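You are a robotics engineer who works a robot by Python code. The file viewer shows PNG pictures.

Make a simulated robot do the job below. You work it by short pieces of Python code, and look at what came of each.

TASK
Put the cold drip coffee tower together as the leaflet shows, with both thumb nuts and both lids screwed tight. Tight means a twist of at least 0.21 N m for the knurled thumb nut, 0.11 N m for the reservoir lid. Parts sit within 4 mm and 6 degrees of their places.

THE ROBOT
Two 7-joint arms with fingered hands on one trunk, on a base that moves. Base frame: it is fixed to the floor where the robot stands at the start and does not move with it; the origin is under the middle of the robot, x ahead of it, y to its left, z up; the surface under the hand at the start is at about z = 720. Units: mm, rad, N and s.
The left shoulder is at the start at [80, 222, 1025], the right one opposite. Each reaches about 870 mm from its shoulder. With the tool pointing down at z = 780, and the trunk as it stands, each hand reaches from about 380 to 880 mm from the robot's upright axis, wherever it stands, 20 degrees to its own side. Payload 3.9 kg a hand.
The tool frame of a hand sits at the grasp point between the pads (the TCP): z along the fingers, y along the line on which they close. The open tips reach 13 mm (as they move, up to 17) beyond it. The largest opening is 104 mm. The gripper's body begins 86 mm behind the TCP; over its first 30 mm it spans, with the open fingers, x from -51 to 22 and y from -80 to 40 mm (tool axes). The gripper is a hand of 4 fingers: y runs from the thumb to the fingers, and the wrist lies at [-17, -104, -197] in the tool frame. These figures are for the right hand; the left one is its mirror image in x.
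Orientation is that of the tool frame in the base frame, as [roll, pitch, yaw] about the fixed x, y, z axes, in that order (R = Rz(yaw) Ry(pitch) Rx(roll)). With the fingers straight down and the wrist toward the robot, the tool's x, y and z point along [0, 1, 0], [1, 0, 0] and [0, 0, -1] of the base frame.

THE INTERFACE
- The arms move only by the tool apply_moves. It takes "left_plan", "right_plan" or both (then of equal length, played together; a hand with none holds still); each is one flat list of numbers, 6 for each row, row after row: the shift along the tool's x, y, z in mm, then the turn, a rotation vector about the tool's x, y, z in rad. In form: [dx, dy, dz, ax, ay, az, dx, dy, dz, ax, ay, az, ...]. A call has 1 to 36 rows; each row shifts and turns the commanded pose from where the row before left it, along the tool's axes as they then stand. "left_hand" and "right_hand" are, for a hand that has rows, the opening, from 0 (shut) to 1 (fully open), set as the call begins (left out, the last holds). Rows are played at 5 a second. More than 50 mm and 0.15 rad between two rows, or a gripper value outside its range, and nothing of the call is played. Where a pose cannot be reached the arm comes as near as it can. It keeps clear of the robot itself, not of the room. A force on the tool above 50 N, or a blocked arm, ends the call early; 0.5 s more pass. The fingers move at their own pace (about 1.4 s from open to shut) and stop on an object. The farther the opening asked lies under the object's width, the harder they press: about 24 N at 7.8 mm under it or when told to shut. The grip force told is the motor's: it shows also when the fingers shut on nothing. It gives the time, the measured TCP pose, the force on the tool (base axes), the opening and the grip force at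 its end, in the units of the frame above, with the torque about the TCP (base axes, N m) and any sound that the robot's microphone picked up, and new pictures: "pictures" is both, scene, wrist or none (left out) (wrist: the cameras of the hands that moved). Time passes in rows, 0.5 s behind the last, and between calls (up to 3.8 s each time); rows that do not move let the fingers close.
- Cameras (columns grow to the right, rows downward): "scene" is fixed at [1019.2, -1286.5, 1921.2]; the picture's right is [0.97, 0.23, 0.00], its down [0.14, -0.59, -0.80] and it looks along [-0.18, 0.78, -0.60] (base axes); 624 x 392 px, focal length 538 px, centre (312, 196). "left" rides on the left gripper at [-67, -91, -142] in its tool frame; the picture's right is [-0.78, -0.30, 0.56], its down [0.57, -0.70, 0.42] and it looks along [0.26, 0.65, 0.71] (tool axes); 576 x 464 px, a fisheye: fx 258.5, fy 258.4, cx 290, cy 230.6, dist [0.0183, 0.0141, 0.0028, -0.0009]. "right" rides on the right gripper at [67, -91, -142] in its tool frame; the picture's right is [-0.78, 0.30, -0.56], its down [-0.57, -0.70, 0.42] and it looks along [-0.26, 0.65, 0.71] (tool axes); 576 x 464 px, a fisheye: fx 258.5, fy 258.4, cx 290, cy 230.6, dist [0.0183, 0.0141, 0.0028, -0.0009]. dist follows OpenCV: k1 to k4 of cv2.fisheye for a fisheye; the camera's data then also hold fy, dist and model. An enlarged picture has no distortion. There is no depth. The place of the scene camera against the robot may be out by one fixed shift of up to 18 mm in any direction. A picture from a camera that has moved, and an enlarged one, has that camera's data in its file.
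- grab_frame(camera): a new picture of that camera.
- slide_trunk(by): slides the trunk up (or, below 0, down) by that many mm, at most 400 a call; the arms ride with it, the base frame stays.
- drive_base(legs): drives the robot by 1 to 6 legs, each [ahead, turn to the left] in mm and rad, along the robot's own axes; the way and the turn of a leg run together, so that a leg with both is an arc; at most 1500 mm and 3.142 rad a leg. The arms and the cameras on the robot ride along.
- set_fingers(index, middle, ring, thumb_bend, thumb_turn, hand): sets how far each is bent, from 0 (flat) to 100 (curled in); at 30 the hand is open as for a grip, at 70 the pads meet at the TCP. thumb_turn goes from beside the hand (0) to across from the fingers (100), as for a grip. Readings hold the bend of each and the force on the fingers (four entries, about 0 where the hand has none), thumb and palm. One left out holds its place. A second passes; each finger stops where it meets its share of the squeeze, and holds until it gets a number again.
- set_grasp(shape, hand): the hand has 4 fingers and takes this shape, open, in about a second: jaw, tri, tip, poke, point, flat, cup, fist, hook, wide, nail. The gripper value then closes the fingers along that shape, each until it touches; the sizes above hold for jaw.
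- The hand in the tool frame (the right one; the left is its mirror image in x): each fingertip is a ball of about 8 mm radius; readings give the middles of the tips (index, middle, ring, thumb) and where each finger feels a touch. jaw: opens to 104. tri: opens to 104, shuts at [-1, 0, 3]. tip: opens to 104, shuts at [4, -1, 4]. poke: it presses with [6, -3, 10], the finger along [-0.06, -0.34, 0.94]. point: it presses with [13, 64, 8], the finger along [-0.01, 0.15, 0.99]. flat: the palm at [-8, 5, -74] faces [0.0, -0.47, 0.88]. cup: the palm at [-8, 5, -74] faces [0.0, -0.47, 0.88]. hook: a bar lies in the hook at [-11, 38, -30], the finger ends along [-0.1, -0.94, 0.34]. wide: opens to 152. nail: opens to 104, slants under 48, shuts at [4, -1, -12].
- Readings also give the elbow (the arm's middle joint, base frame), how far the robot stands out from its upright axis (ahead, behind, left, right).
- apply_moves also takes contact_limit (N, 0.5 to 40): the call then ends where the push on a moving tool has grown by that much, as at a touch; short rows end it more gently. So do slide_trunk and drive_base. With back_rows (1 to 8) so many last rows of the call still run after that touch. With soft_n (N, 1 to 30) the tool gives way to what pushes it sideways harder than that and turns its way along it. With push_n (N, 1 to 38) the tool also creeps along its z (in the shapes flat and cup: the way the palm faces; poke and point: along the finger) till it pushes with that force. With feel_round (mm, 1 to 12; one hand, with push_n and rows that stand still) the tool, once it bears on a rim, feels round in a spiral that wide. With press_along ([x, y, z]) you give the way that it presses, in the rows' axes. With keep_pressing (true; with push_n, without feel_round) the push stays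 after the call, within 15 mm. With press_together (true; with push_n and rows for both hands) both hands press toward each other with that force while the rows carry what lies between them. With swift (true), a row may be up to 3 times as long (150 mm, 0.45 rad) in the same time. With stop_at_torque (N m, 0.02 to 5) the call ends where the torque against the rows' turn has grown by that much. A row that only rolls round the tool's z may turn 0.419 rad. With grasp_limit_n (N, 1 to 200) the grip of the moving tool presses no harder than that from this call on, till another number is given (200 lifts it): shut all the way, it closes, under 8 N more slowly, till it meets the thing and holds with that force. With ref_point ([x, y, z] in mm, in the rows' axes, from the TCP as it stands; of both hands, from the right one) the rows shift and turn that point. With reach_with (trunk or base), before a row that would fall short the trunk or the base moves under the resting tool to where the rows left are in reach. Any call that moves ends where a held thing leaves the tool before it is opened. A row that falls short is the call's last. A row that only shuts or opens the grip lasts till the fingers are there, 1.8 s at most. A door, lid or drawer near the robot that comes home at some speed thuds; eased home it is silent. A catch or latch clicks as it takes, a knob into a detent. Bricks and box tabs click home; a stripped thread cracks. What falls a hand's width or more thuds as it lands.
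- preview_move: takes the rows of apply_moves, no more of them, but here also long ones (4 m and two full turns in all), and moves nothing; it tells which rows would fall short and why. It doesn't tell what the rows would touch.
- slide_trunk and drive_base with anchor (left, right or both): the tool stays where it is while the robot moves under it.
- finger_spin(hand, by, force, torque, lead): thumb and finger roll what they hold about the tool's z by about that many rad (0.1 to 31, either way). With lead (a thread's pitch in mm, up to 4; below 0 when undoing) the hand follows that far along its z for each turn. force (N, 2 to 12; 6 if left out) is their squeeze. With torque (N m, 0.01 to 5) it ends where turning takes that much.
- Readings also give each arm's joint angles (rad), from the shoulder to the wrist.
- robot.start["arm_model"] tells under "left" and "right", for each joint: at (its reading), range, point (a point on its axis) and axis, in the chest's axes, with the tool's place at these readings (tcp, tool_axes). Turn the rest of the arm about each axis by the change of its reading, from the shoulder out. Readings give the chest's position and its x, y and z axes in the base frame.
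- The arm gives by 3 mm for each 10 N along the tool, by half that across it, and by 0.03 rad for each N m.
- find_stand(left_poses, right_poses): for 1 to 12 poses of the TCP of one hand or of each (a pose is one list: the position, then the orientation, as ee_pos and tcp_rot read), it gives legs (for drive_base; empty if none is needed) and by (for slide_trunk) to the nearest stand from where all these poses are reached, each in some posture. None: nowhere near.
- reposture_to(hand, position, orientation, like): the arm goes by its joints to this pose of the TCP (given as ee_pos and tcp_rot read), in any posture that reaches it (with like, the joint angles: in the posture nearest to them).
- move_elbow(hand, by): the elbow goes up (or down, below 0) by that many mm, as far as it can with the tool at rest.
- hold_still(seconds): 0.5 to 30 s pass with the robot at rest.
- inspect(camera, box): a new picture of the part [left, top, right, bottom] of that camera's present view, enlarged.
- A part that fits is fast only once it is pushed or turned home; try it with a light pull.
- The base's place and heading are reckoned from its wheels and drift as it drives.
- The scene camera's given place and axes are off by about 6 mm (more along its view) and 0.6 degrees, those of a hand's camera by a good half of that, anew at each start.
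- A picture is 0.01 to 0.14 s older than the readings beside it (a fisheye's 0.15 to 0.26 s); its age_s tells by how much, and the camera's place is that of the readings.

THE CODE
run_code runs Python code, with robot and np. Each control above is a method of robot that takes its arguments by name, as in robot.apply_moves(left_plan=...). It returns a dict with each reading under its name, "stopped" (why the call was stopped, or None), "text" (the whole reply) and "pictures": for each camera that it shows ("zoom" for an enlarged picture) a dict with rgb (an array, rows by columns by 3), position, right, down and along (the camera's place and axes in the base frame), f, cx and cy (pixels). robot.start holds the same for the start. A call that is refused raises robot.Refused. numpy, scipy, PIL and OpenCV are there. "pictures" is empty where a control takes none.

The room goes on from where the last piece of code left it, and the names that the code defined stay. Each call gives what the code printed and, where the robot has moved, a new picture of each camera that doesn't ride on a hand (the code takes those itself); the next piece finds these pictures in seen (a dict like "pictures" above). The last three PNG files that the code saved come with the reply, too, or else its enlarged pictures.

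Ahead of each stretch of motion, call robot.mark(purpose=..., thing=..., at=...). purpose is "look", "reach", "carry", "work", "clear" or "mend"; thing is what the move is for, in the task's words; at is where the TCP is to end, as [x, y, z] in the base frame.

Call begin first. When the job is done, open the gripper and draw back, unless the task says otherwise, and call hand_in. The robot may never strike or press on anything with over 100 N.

Request:
begin()

```text
The code runs in /workdir/runs/start0.
t: 0.0
left_ee_pos: [467.0, 342.3, 1069.9]
left_tcp_rot: [3.141, 0.001, 1.571]
left_contact_force: [0.0, -0.7, -0.2]
left_ft_torque: [-0.03, 0.01, 0.02]
left_grip_width: 104.0
left_gripper_force: 0.1
left_shape: jaw
left_bend: [30.0, 30.0, 30.0, 30.0, 98.0]
left_finger forces: [0.1, 0.0, 0.0, 0.0, 0.1, 0.0]
left_fingertips: [[-11.3, 58.8, 2.6], [10.8, 59.6, 4.3], [35.7, 59.9, -0.6], [-0.6, -60.2, 1.1]]
left_joint angles: [0.531, 1.354, 0.318, 2.194, 1.445, -1.871, 0.693]
left_elbow: [172.5, 497.5, 1001.8]
right_ee_pos: [580.6, -61.7, 1070.3]
right_tcp_rot: [-3.141, 0.001, 1.571]
right_contact_force: [-0.3, 0.2, 0.5]
right_ft_torque: [-0.01, 0.01, 0.01]
right_grip_width: 103.7
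right_gripper_force: 0.1
right_shape: jaw
right_bend: [30.0, 30.0, 30.0, 30.0, 98.0]
right_finger forces: [0.0, 0.0, 0.0, 0.0, 0.0, 0.1]
right_fingertips: [[12.0, 58.9, 2.9], [-11.3, 59.3, 3.6], [-35.4, 58.7, 0.1], [-0.2, -59.7, 0.8]]
right_joint angles: [1.621, 0.93, -0.833, 1.508, -1.902, 1.698, -2.3]
right_elbow: [337.0, -353.9, 1119.3]
trunk travel left (down, up): [-475.0, 465.0]
robot x, y, heading: [0.3, -2.8, 0.001]
stands out: [658.0, 235.0, 574.0, 430.0]
chest position: [-0.2, 0.4, 1021.7]
chest axes: [[1.0, 0.0, -0.0002], [0.0, 1.0, -0.0001], [0.0002, 0.0001, 1.0]]
at 0 s; pictures: scene
```

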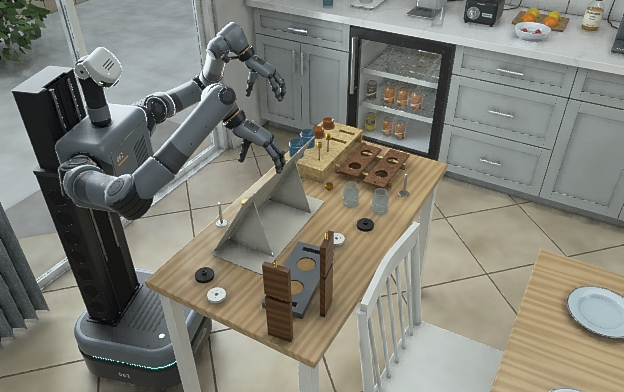

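```python
from PIL import Image
import json
print(robot.start.keys())
print(robot.start['arm_model'])
def save(p,name,scale=1):
    im=Image.fromarray(p['rgb'])
    if scale!=1: im=im.resize((int(im.width*scale),int(im.height*scale)),Image.LANCZOS)
    im.save(name)
for c in ['left','right']:
    r=robot.grab_frame(camera=c)
    p=r['pictures'][c]
    print({k:v for k,v in p.items() if k!='rgb'})
    save(p,c+'.png',2)
r=robot.inspect(camera='scene',box=[140,100,460,380])
p=r['pictures']['zoom'];print(p['rgb'].shape,{k:v for k,v in p.items() if k!='rgb'})
save(p,'z.png')
```

```text
dict_keys(['stopped', 'text', 't', 'left_ee_pos', 'left_tcp_rot', 'left_contact_force', 'left_ft_torque', 'left_grip_width', 'left_gripper_force', 'left_shape', 'left_bend', 'left_finger forces', 'left_fingertips', 'left_joint angles', 'left_elbow', 'right_ee_pos', 'right_tcp_rot', 'right_contact_force', 'right_ft_torque', 'right_grip_width', 'right_gripper_force', 'right_shape', 'right_bend', 'right_finger forces', 'right_fingertips', 'right_joint angles', 'right_elbow', 'trunk travel left (down, up)', 'robot x, y, heading', 'stands out', 'chest position', 'chest axes', 'pictures', 'arm_model'])
{'left': {'at': [0.53023, 1.3549, 0.31695, 2.19318, 1.44531, -1.87082, 0.69255], 'range': [[-1.15192, 2.96706], [-0.40143, 2.56563], [-2.56563, 2.56563], [0.03491, 2.51327], [-2.86234, 2.86234], [-2.00713, 2.00713], [-3.00197, 3.00197]], 'point': [[69.8, 153.4, 0.1], [80.2, 222.1, 2.8], [101.9, 305.1, -10.2], [172.7, 496.9, -18.7], [235.2, 452.4, 64.3], [361.4, 358.4, 245.3], [394.5, 358.4, 201.4]], 'axis': [[0.0001, -0.9553, -0.2956], [0.8626, -0.1495, 0.4833], [-0.2495, -0.9568, 0.1493], [0.687, -0.2835, -0.6691], [-0.4091, 0.61, -0.6786], [-0.5099, -0.7696, -0.3844], [-0.602, 0.0, 0.7985]], 'slides':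 [False, False, False, False, False, False, False], 'tcp': [465.9, 341.6, 48.7], 'tool_axes': [[0.0001, 1.0, 0.0], [1.0, -0.0001, 0.0002], [0.0002, 0.0, -1.0]]}, 'right': {'at': [1.62193, 0.93044, -0.83182, 1.50709, -1.90241, 1.69873, -2.30087], 'range': [[-1.15192, 2.96706], [-0.40143, 2.56563], [-2.56563, 2.56563], [0.03491, 2.51327], [-2.86234, 2.86234], [-2.00713, 2.00713], [-3.00197, 3.00197]], 'point': [[69.8, -153.6, 0.1], [90.3, -216.8, 20.7], [160.3, -264.6, 39.2], [335.5, -353.0, 97.0], [408.0, -290.2, 157.0], [475.9, -77.9, 245.3], [508.9, -77.8, 201.4]], 'axis': [[-0.0001, -0.9554, 0.2954], [0.0513, -0.295, -0.9541], [0.8067, -0.551, 0.2137], [-0.4344, -0.3077, 0.8465], [0.4511, 0.7391, 0.5002], [-0.5957, 0.6667, -0.448], [0.6015, 0.0007, -0.7989]], 'slides': [False, False, False, False, False, False, False], 'tcp': [580.2, -60.9, 48.8], 'tool_axes': [[-0.0007, 1.0, 0.0004], [1.0, 0.0007, -0.0004], [-0.0004, 0.0004, -1.0]]}}
{'position': array([ 374.4,  275.7, 1213.6]), 'right': array([-0.297 , -0.7752, -0.5576]), 'down': array([-0.7005,  0.5737, -0.4244]), 'along': array([ 0.6489,  0.2646, -0.7134]), 'f': 258.5, 'cx': 290.0, 'cy': 230.6, 'fy': 258.4, 'dist': array([ 0.0183,  0.0141,  0.0028, -0.0009]), 'model': 'fisheye', 'age_s': 0.214}
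{'position': array([ 489.2,    5.6, 1213. ]), 'right': array([ 0.2983, -0.7753,  0.5568]), 'down': array([-0.6999, -0.5743, -0.4246]), 'along': array([ 0.6489, -0.263 , -0.7139]), 'f': 258.5, 'cx': 290.0, 'cy': 230.6, 'fy': 258.4, 'dist': array([ 0.0183,  0.0141,  0.0028, -0.0009]), 'model': 'fisheye', 'age_s': 0.193}
(392, 624, 3) {'position': array([ 1019.2, -1286.5,  1921.2]), 'right': array([0.9739, 0.227 , 0.    ]), 'down': array([ 0.1366, -0.586 , -0.7987]), 'along': array([-0.1813,  0.7779, -0.6017]), 'f': 753.9, 'cx': 328.8, 'cy': 134.4, 'age_s': 0.06}
at 0 s; pictures: left.png, right.png, z.png
```

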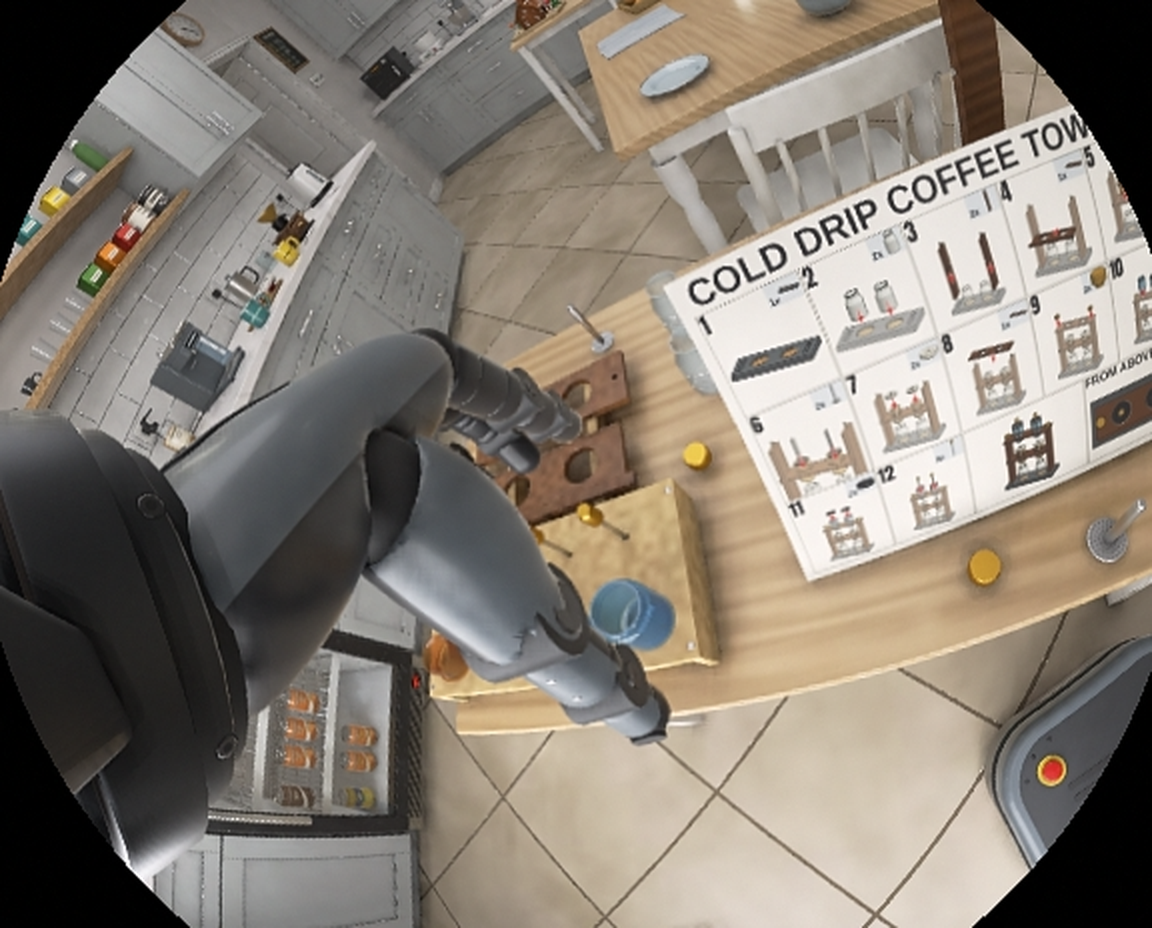

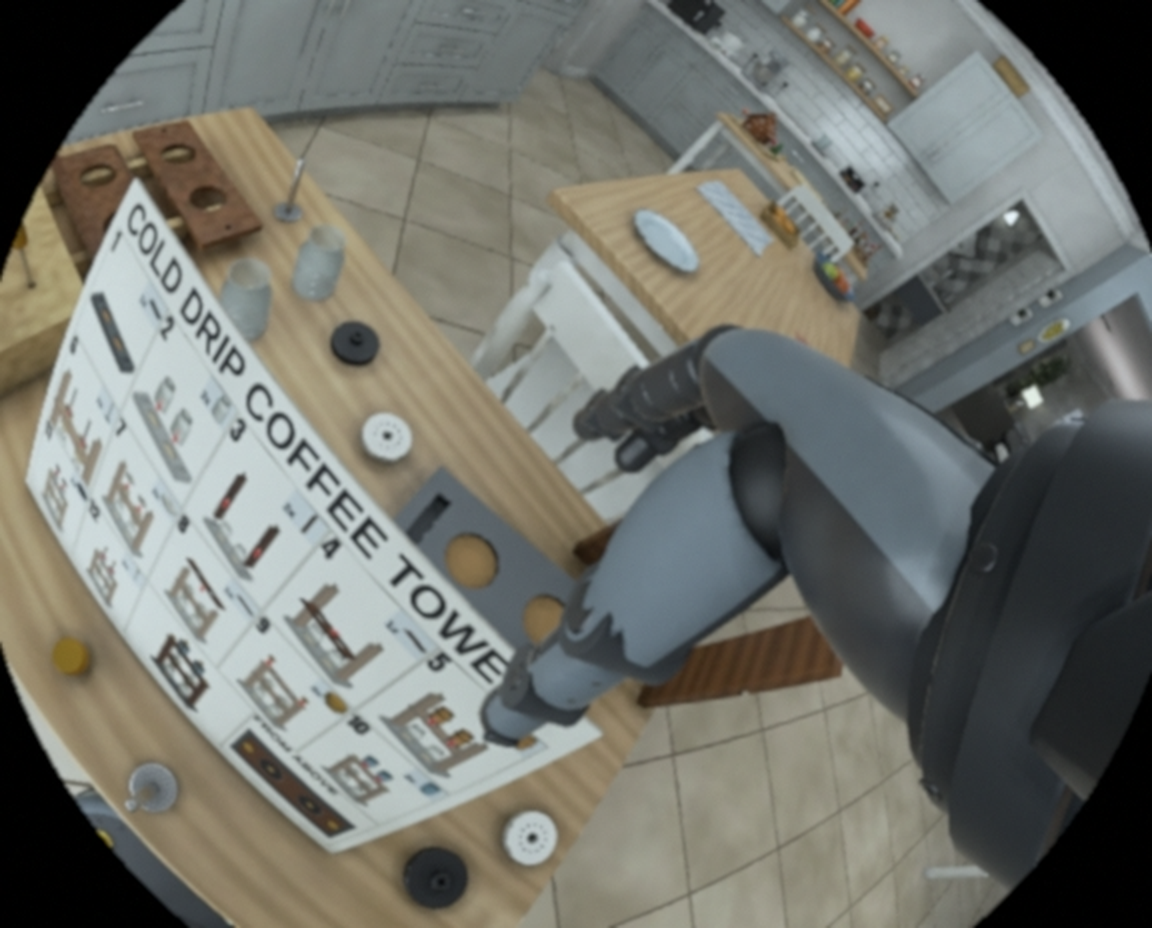

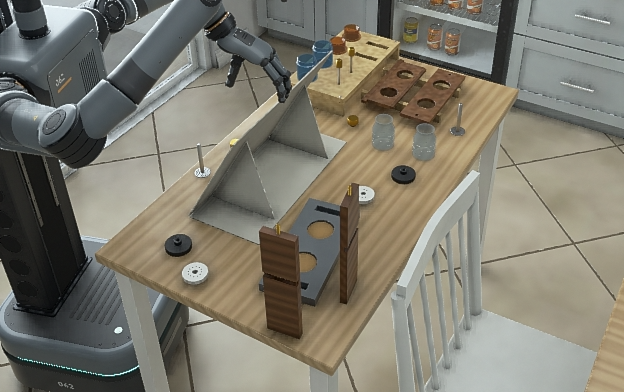

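```python
def zoom(cam,box,name,scale=1):
    r=robot.inspect(camera=cam,box=box)
    p=r['pictures']['zoom']
    save(p,name,scale)
    return p
p=zoom('left',[335,110,455,205],'a.png',2); print(p['rgb'].shape,{k:v for k,v in p.items() if k!='rgb'})
p=zoom('left',[440,60,576,170],'b.png',2)
p=zoom('left',[365,175,495,290],'c.png',2)
```

```text
(576, 576, 3) {'position': array([ 374.4,  275.7, 1213.6]), 'right': array([-0.297 , -0.7752, -0.5576]), 'down': array([-0.7005,  0.5737, -0.4244]), 'along': array([ 0.6489,  0.2646, -0.7134]), 'f': 931.7, 'cx': -164.4, 'cy': 605.3, 'age_s': 0.214}
at 0 s; pictures: a.png, b.png, c.png
```

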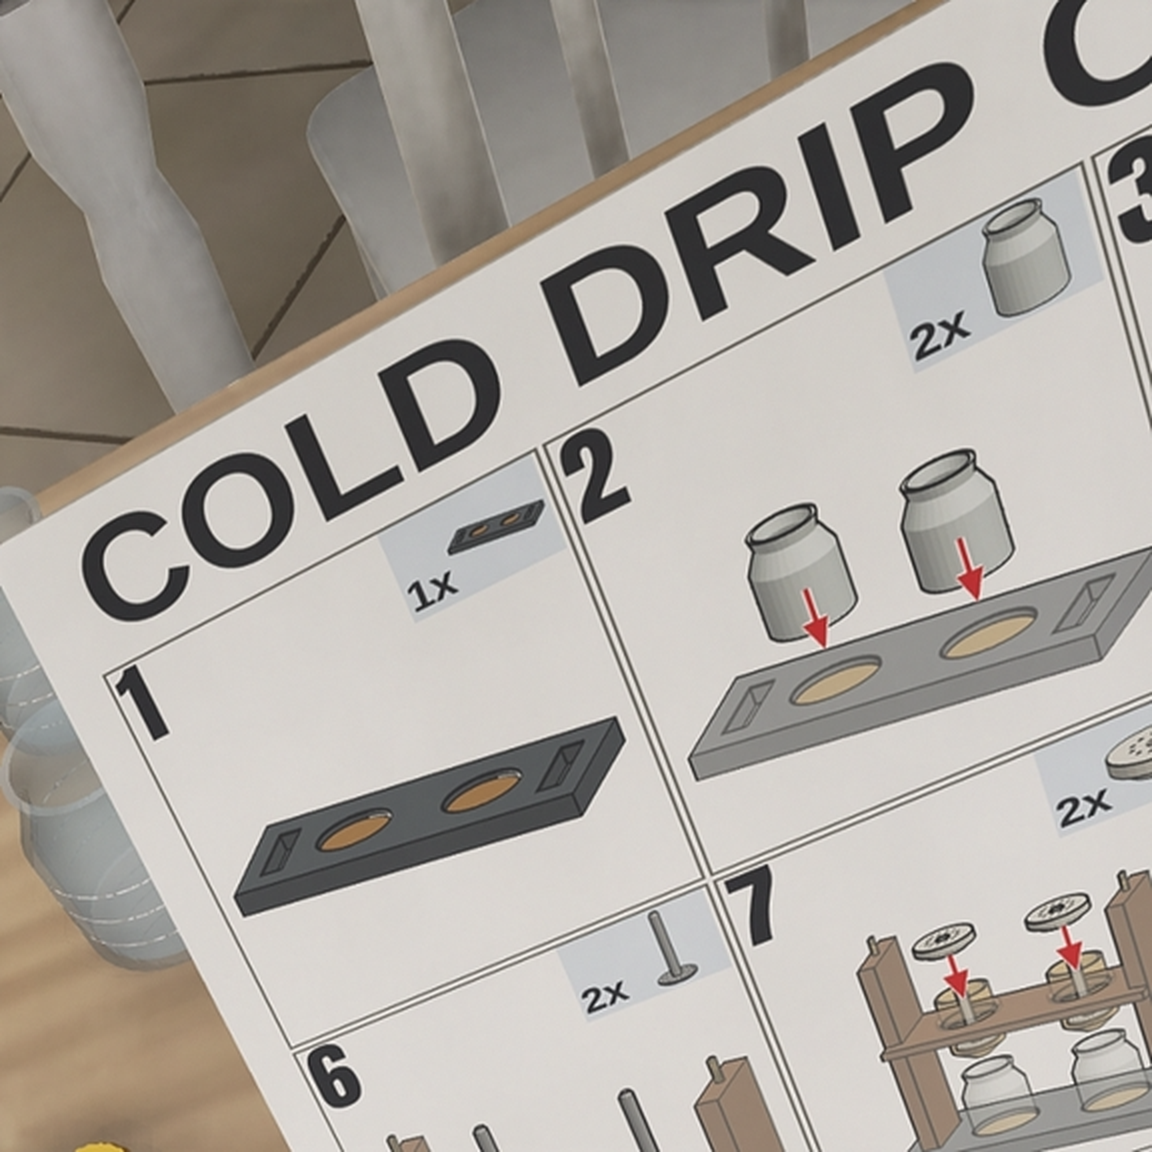

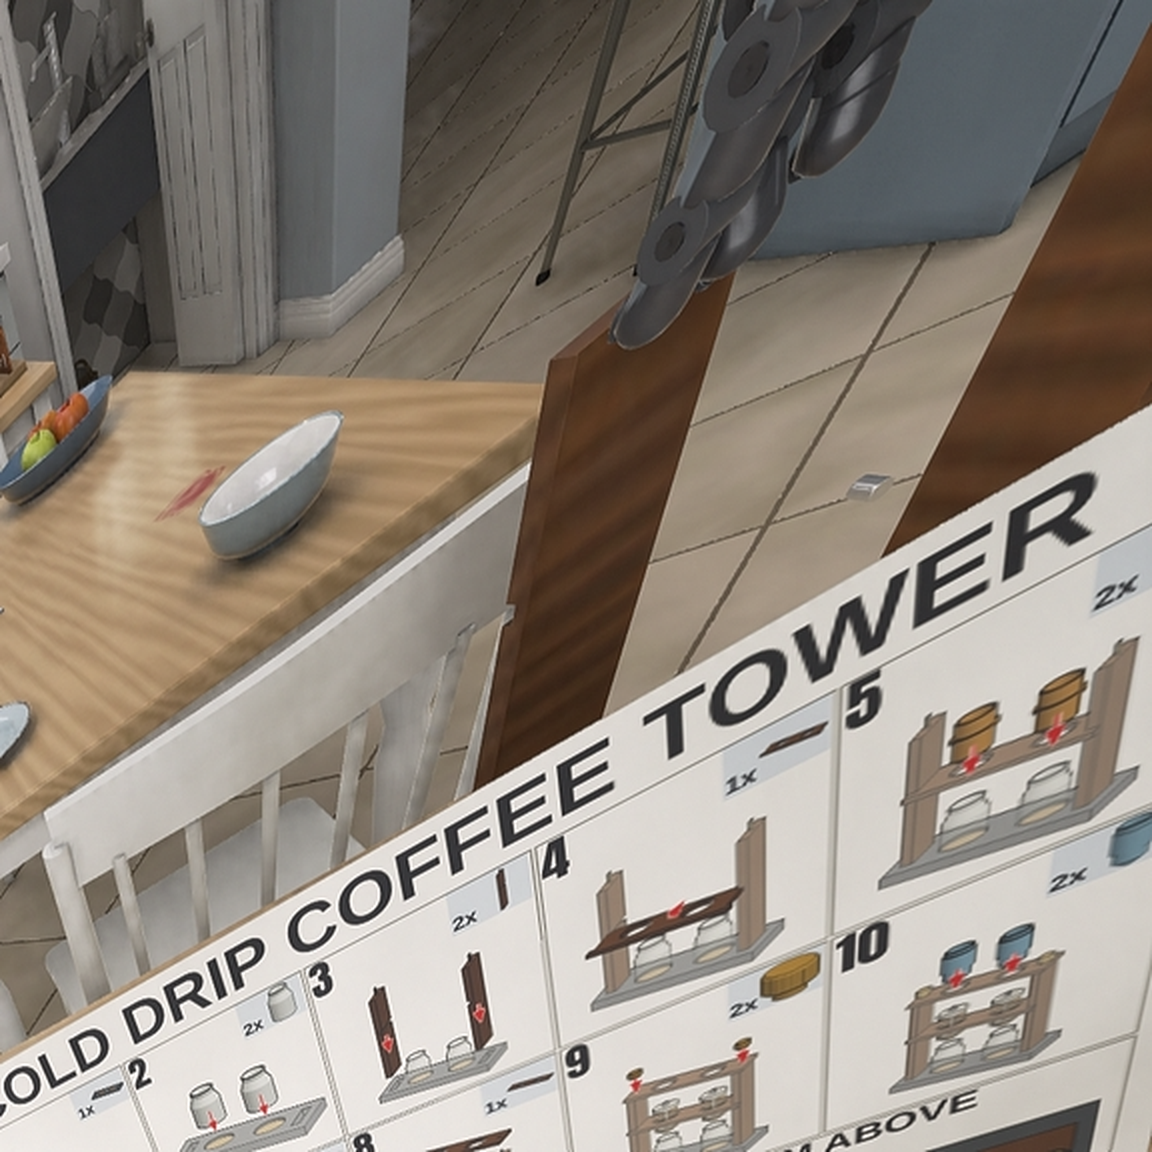

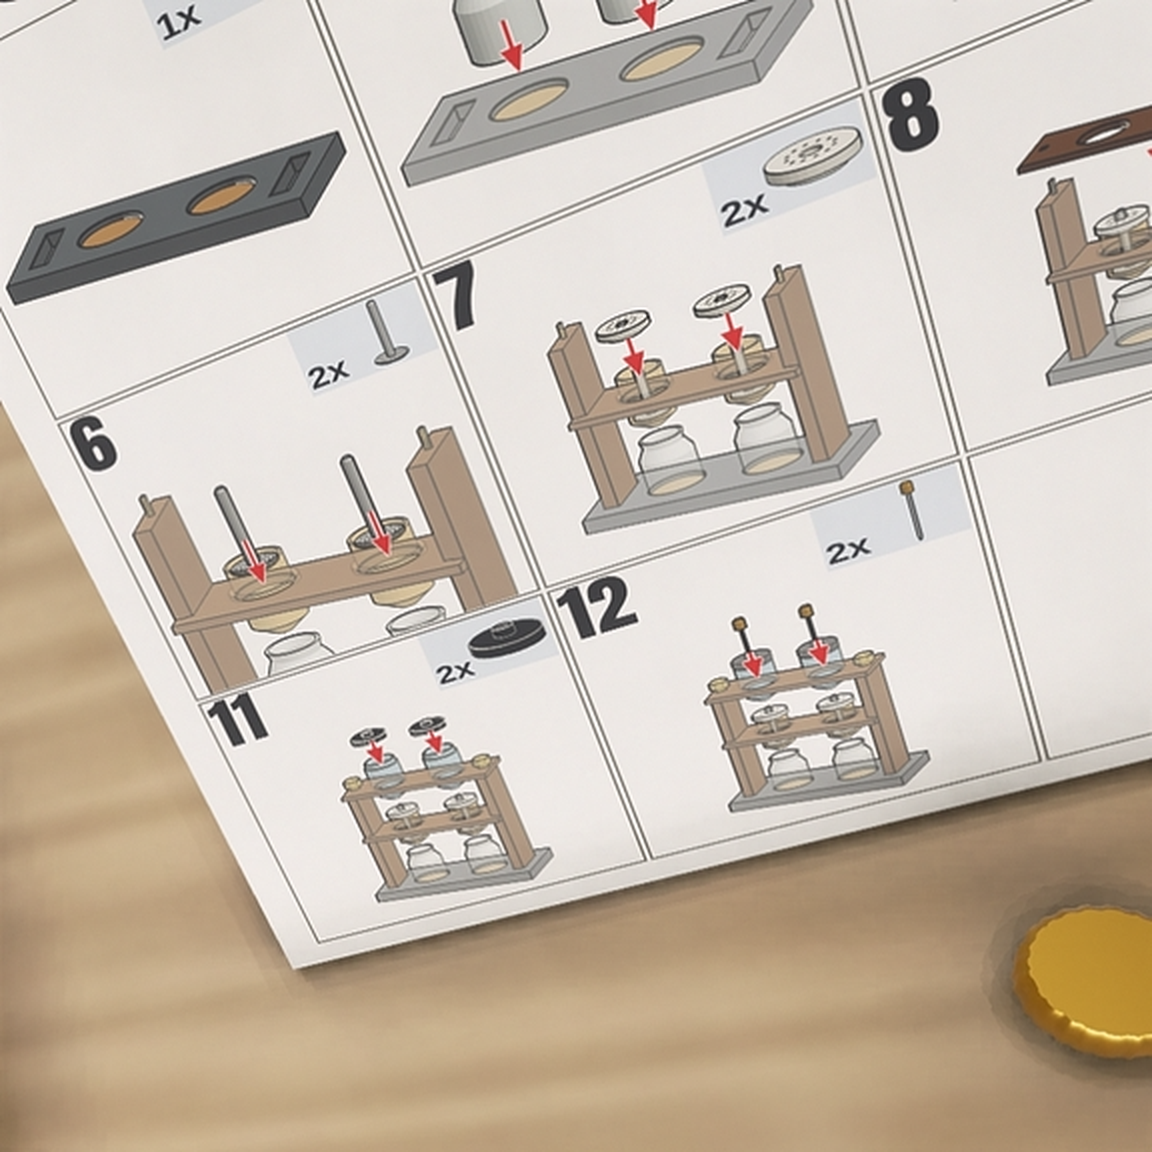

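```python
p=zoom('left',[455,100,510,160],'a.png',2)
p=zoom('left',[500,85,555,145],'b.png',2)
p=zoom('left',[535,65,576,130],'c.png',2)
```

```text
at 0 s; pictures: a.png, b.png, c.png
```

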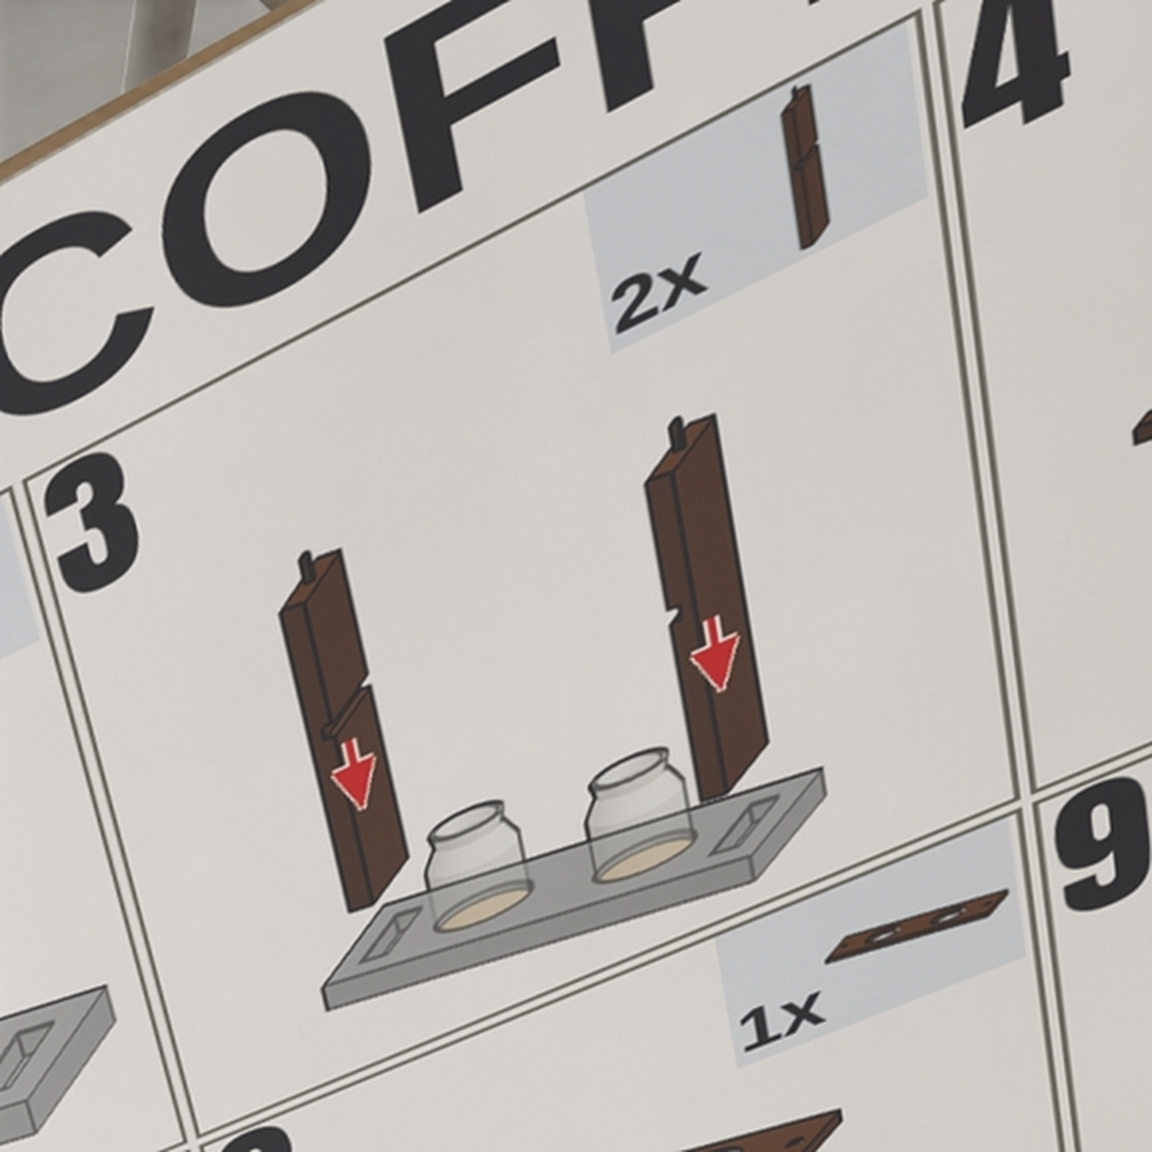

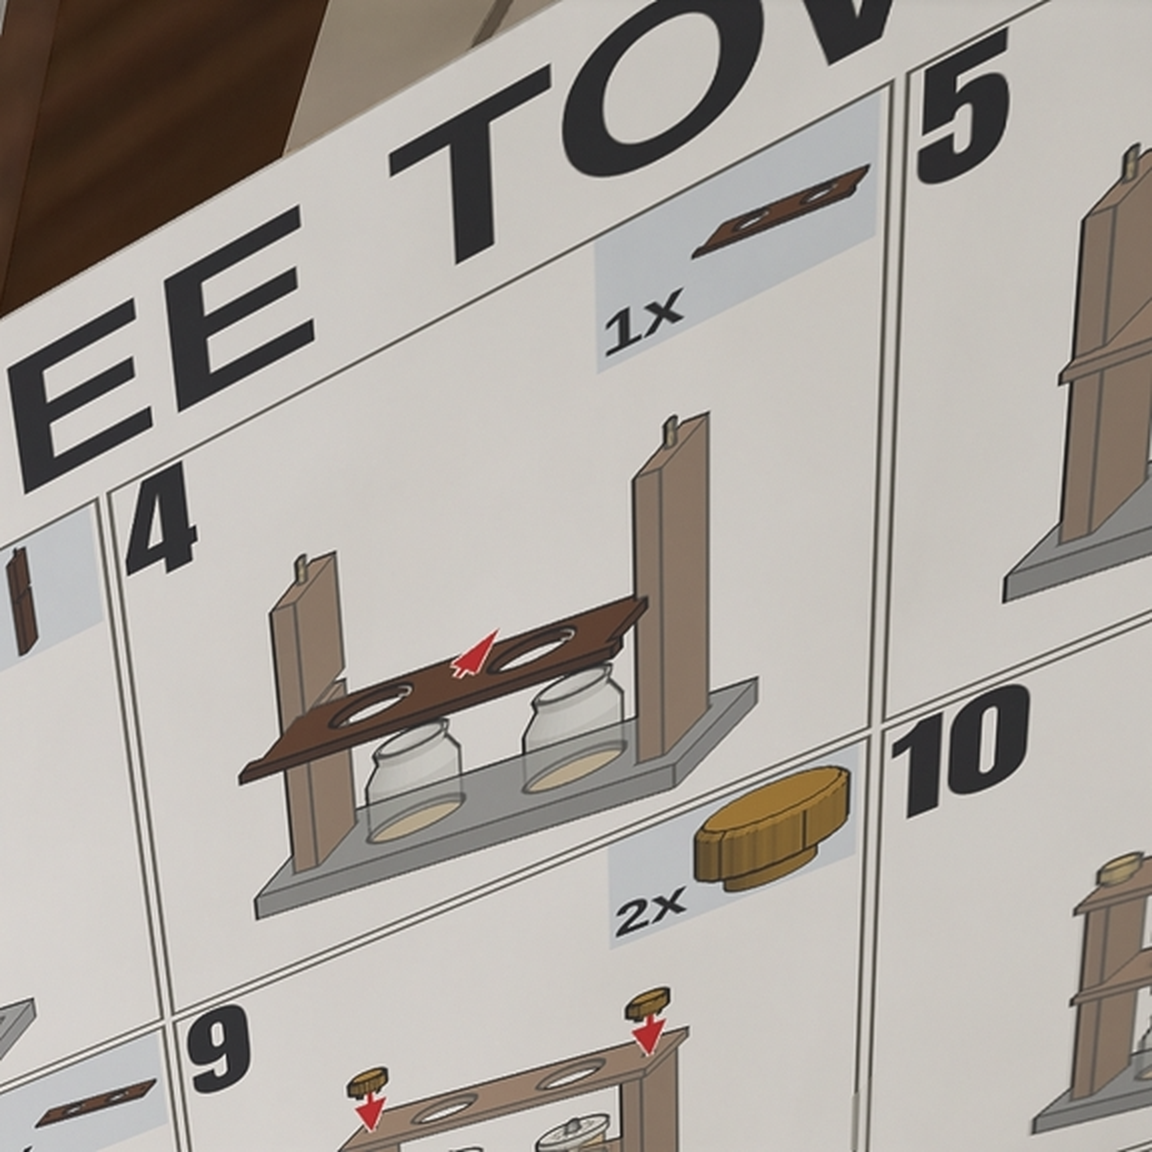

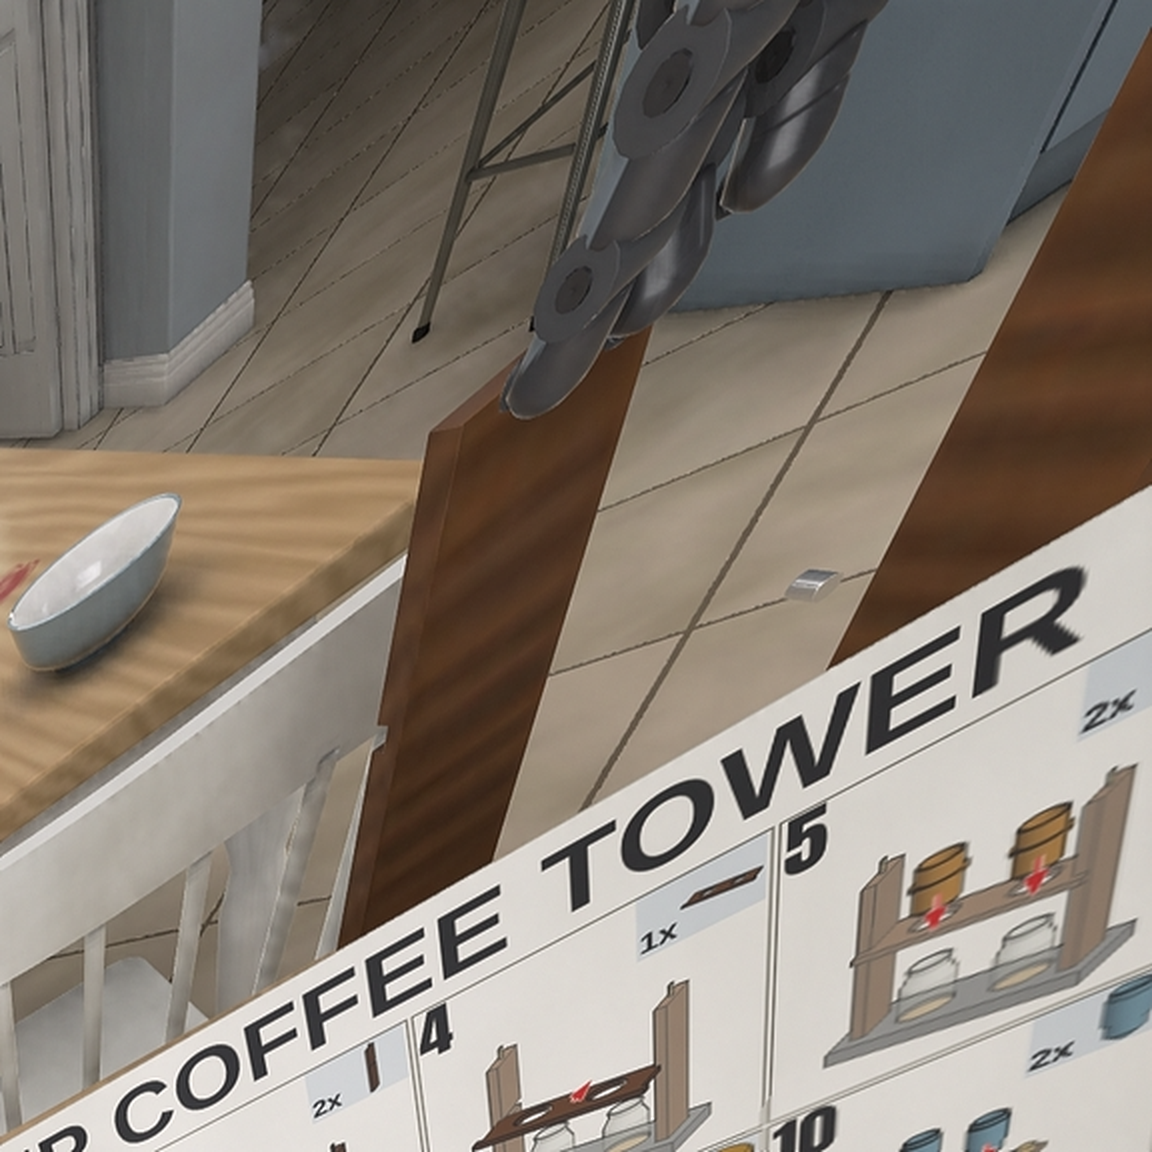

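```python
p=zoom('left',[475,160,530,215],'a.png',2)
p=zoom('left',[515,125,576,195],'b.png',2)
p=zoom('left',[490,180,576,255],'c.png',2)
```

```text
at 0 s; pictures: a.png, b.png, c.png
```

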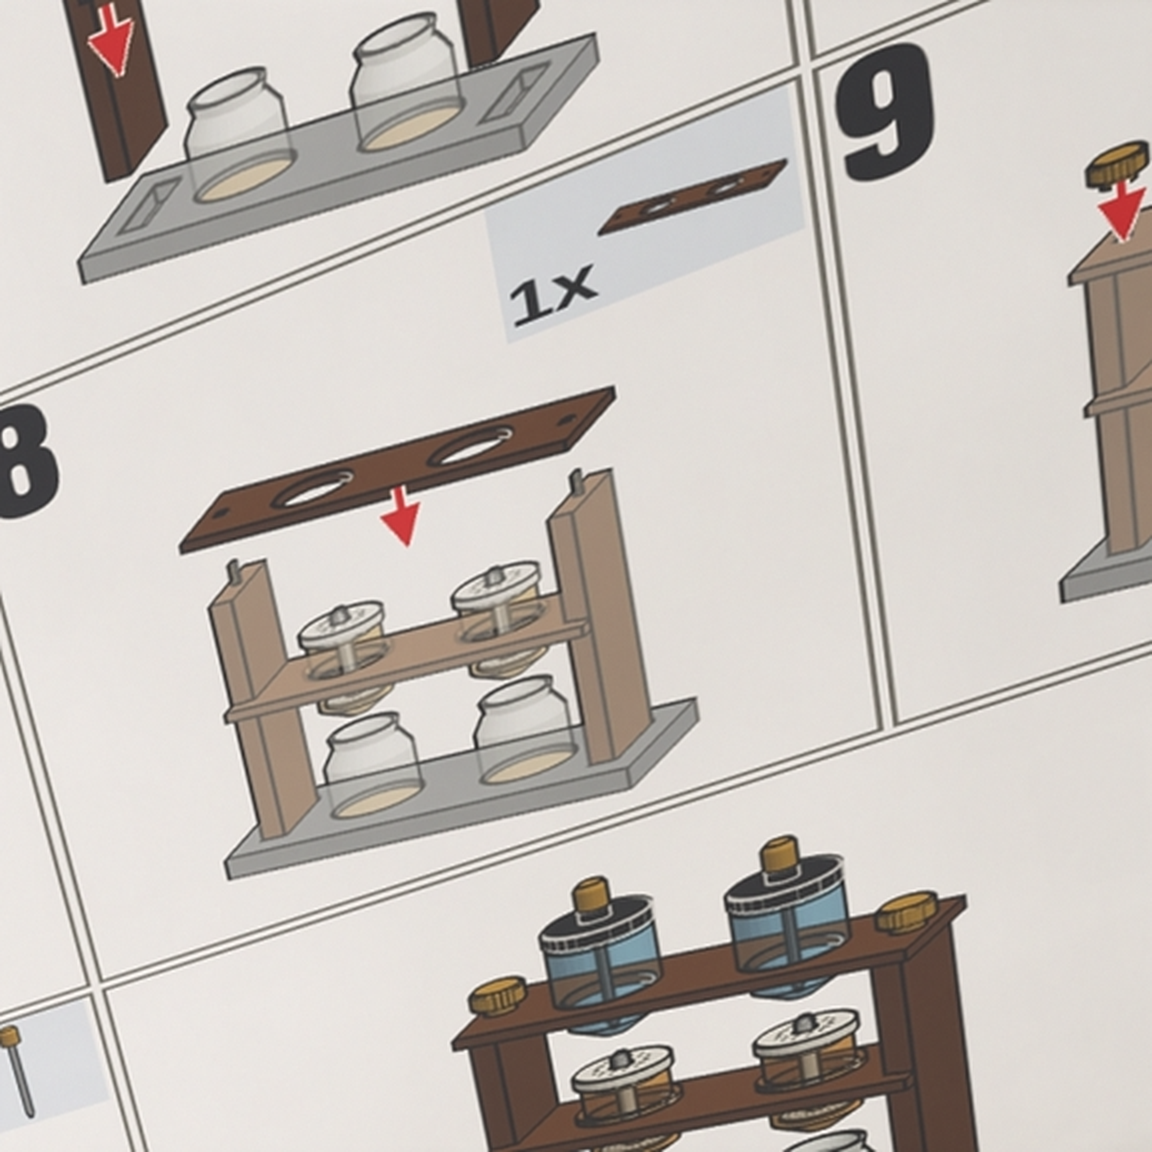

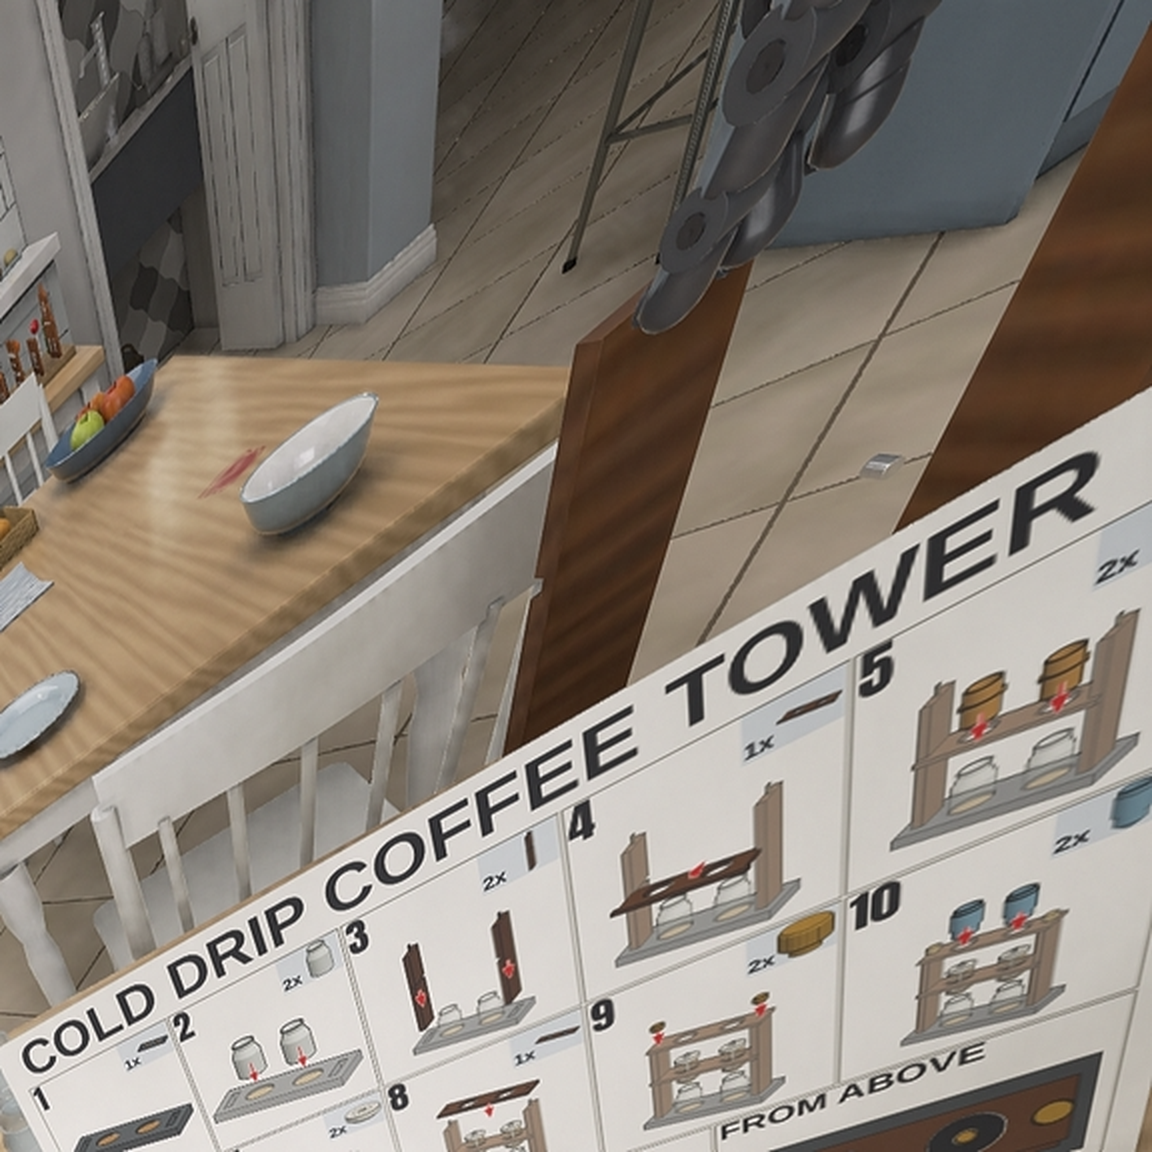

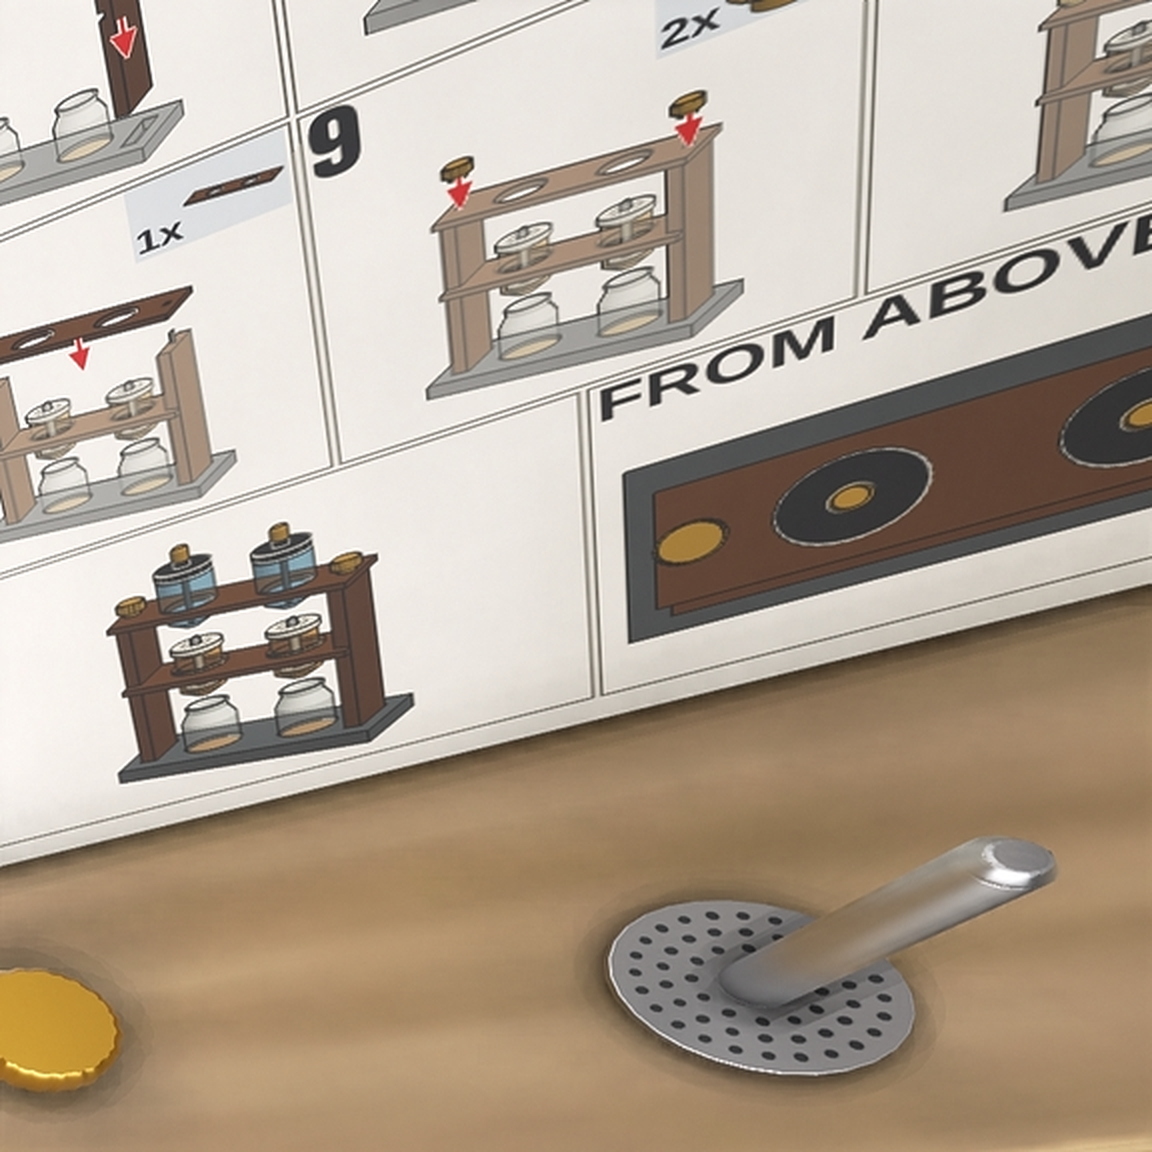

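```python
Z={}
Z['s1']=zoom('scene',[245,225,365,345],'a.png',2)
Z['s2']=zoom('scene',[280,110,370,185],'b.png',2)
Z['s3']=zoom('scene',[325,135,425,235],'c.png',2)
for k in Z: print(Z[k]['rgb'].shape,Z[k]['f'],Z[k]['cx'],Z[k]['cy'])
```

```text
(392, 624, 3) 1759.1 334.9 -94.7
(392, 624, 3) 2814.6 244.1 449.5
(392, 624, 3) 2110.9 65.0 239.1
at 0 s; pictures: a.png, b.png, c.png
```

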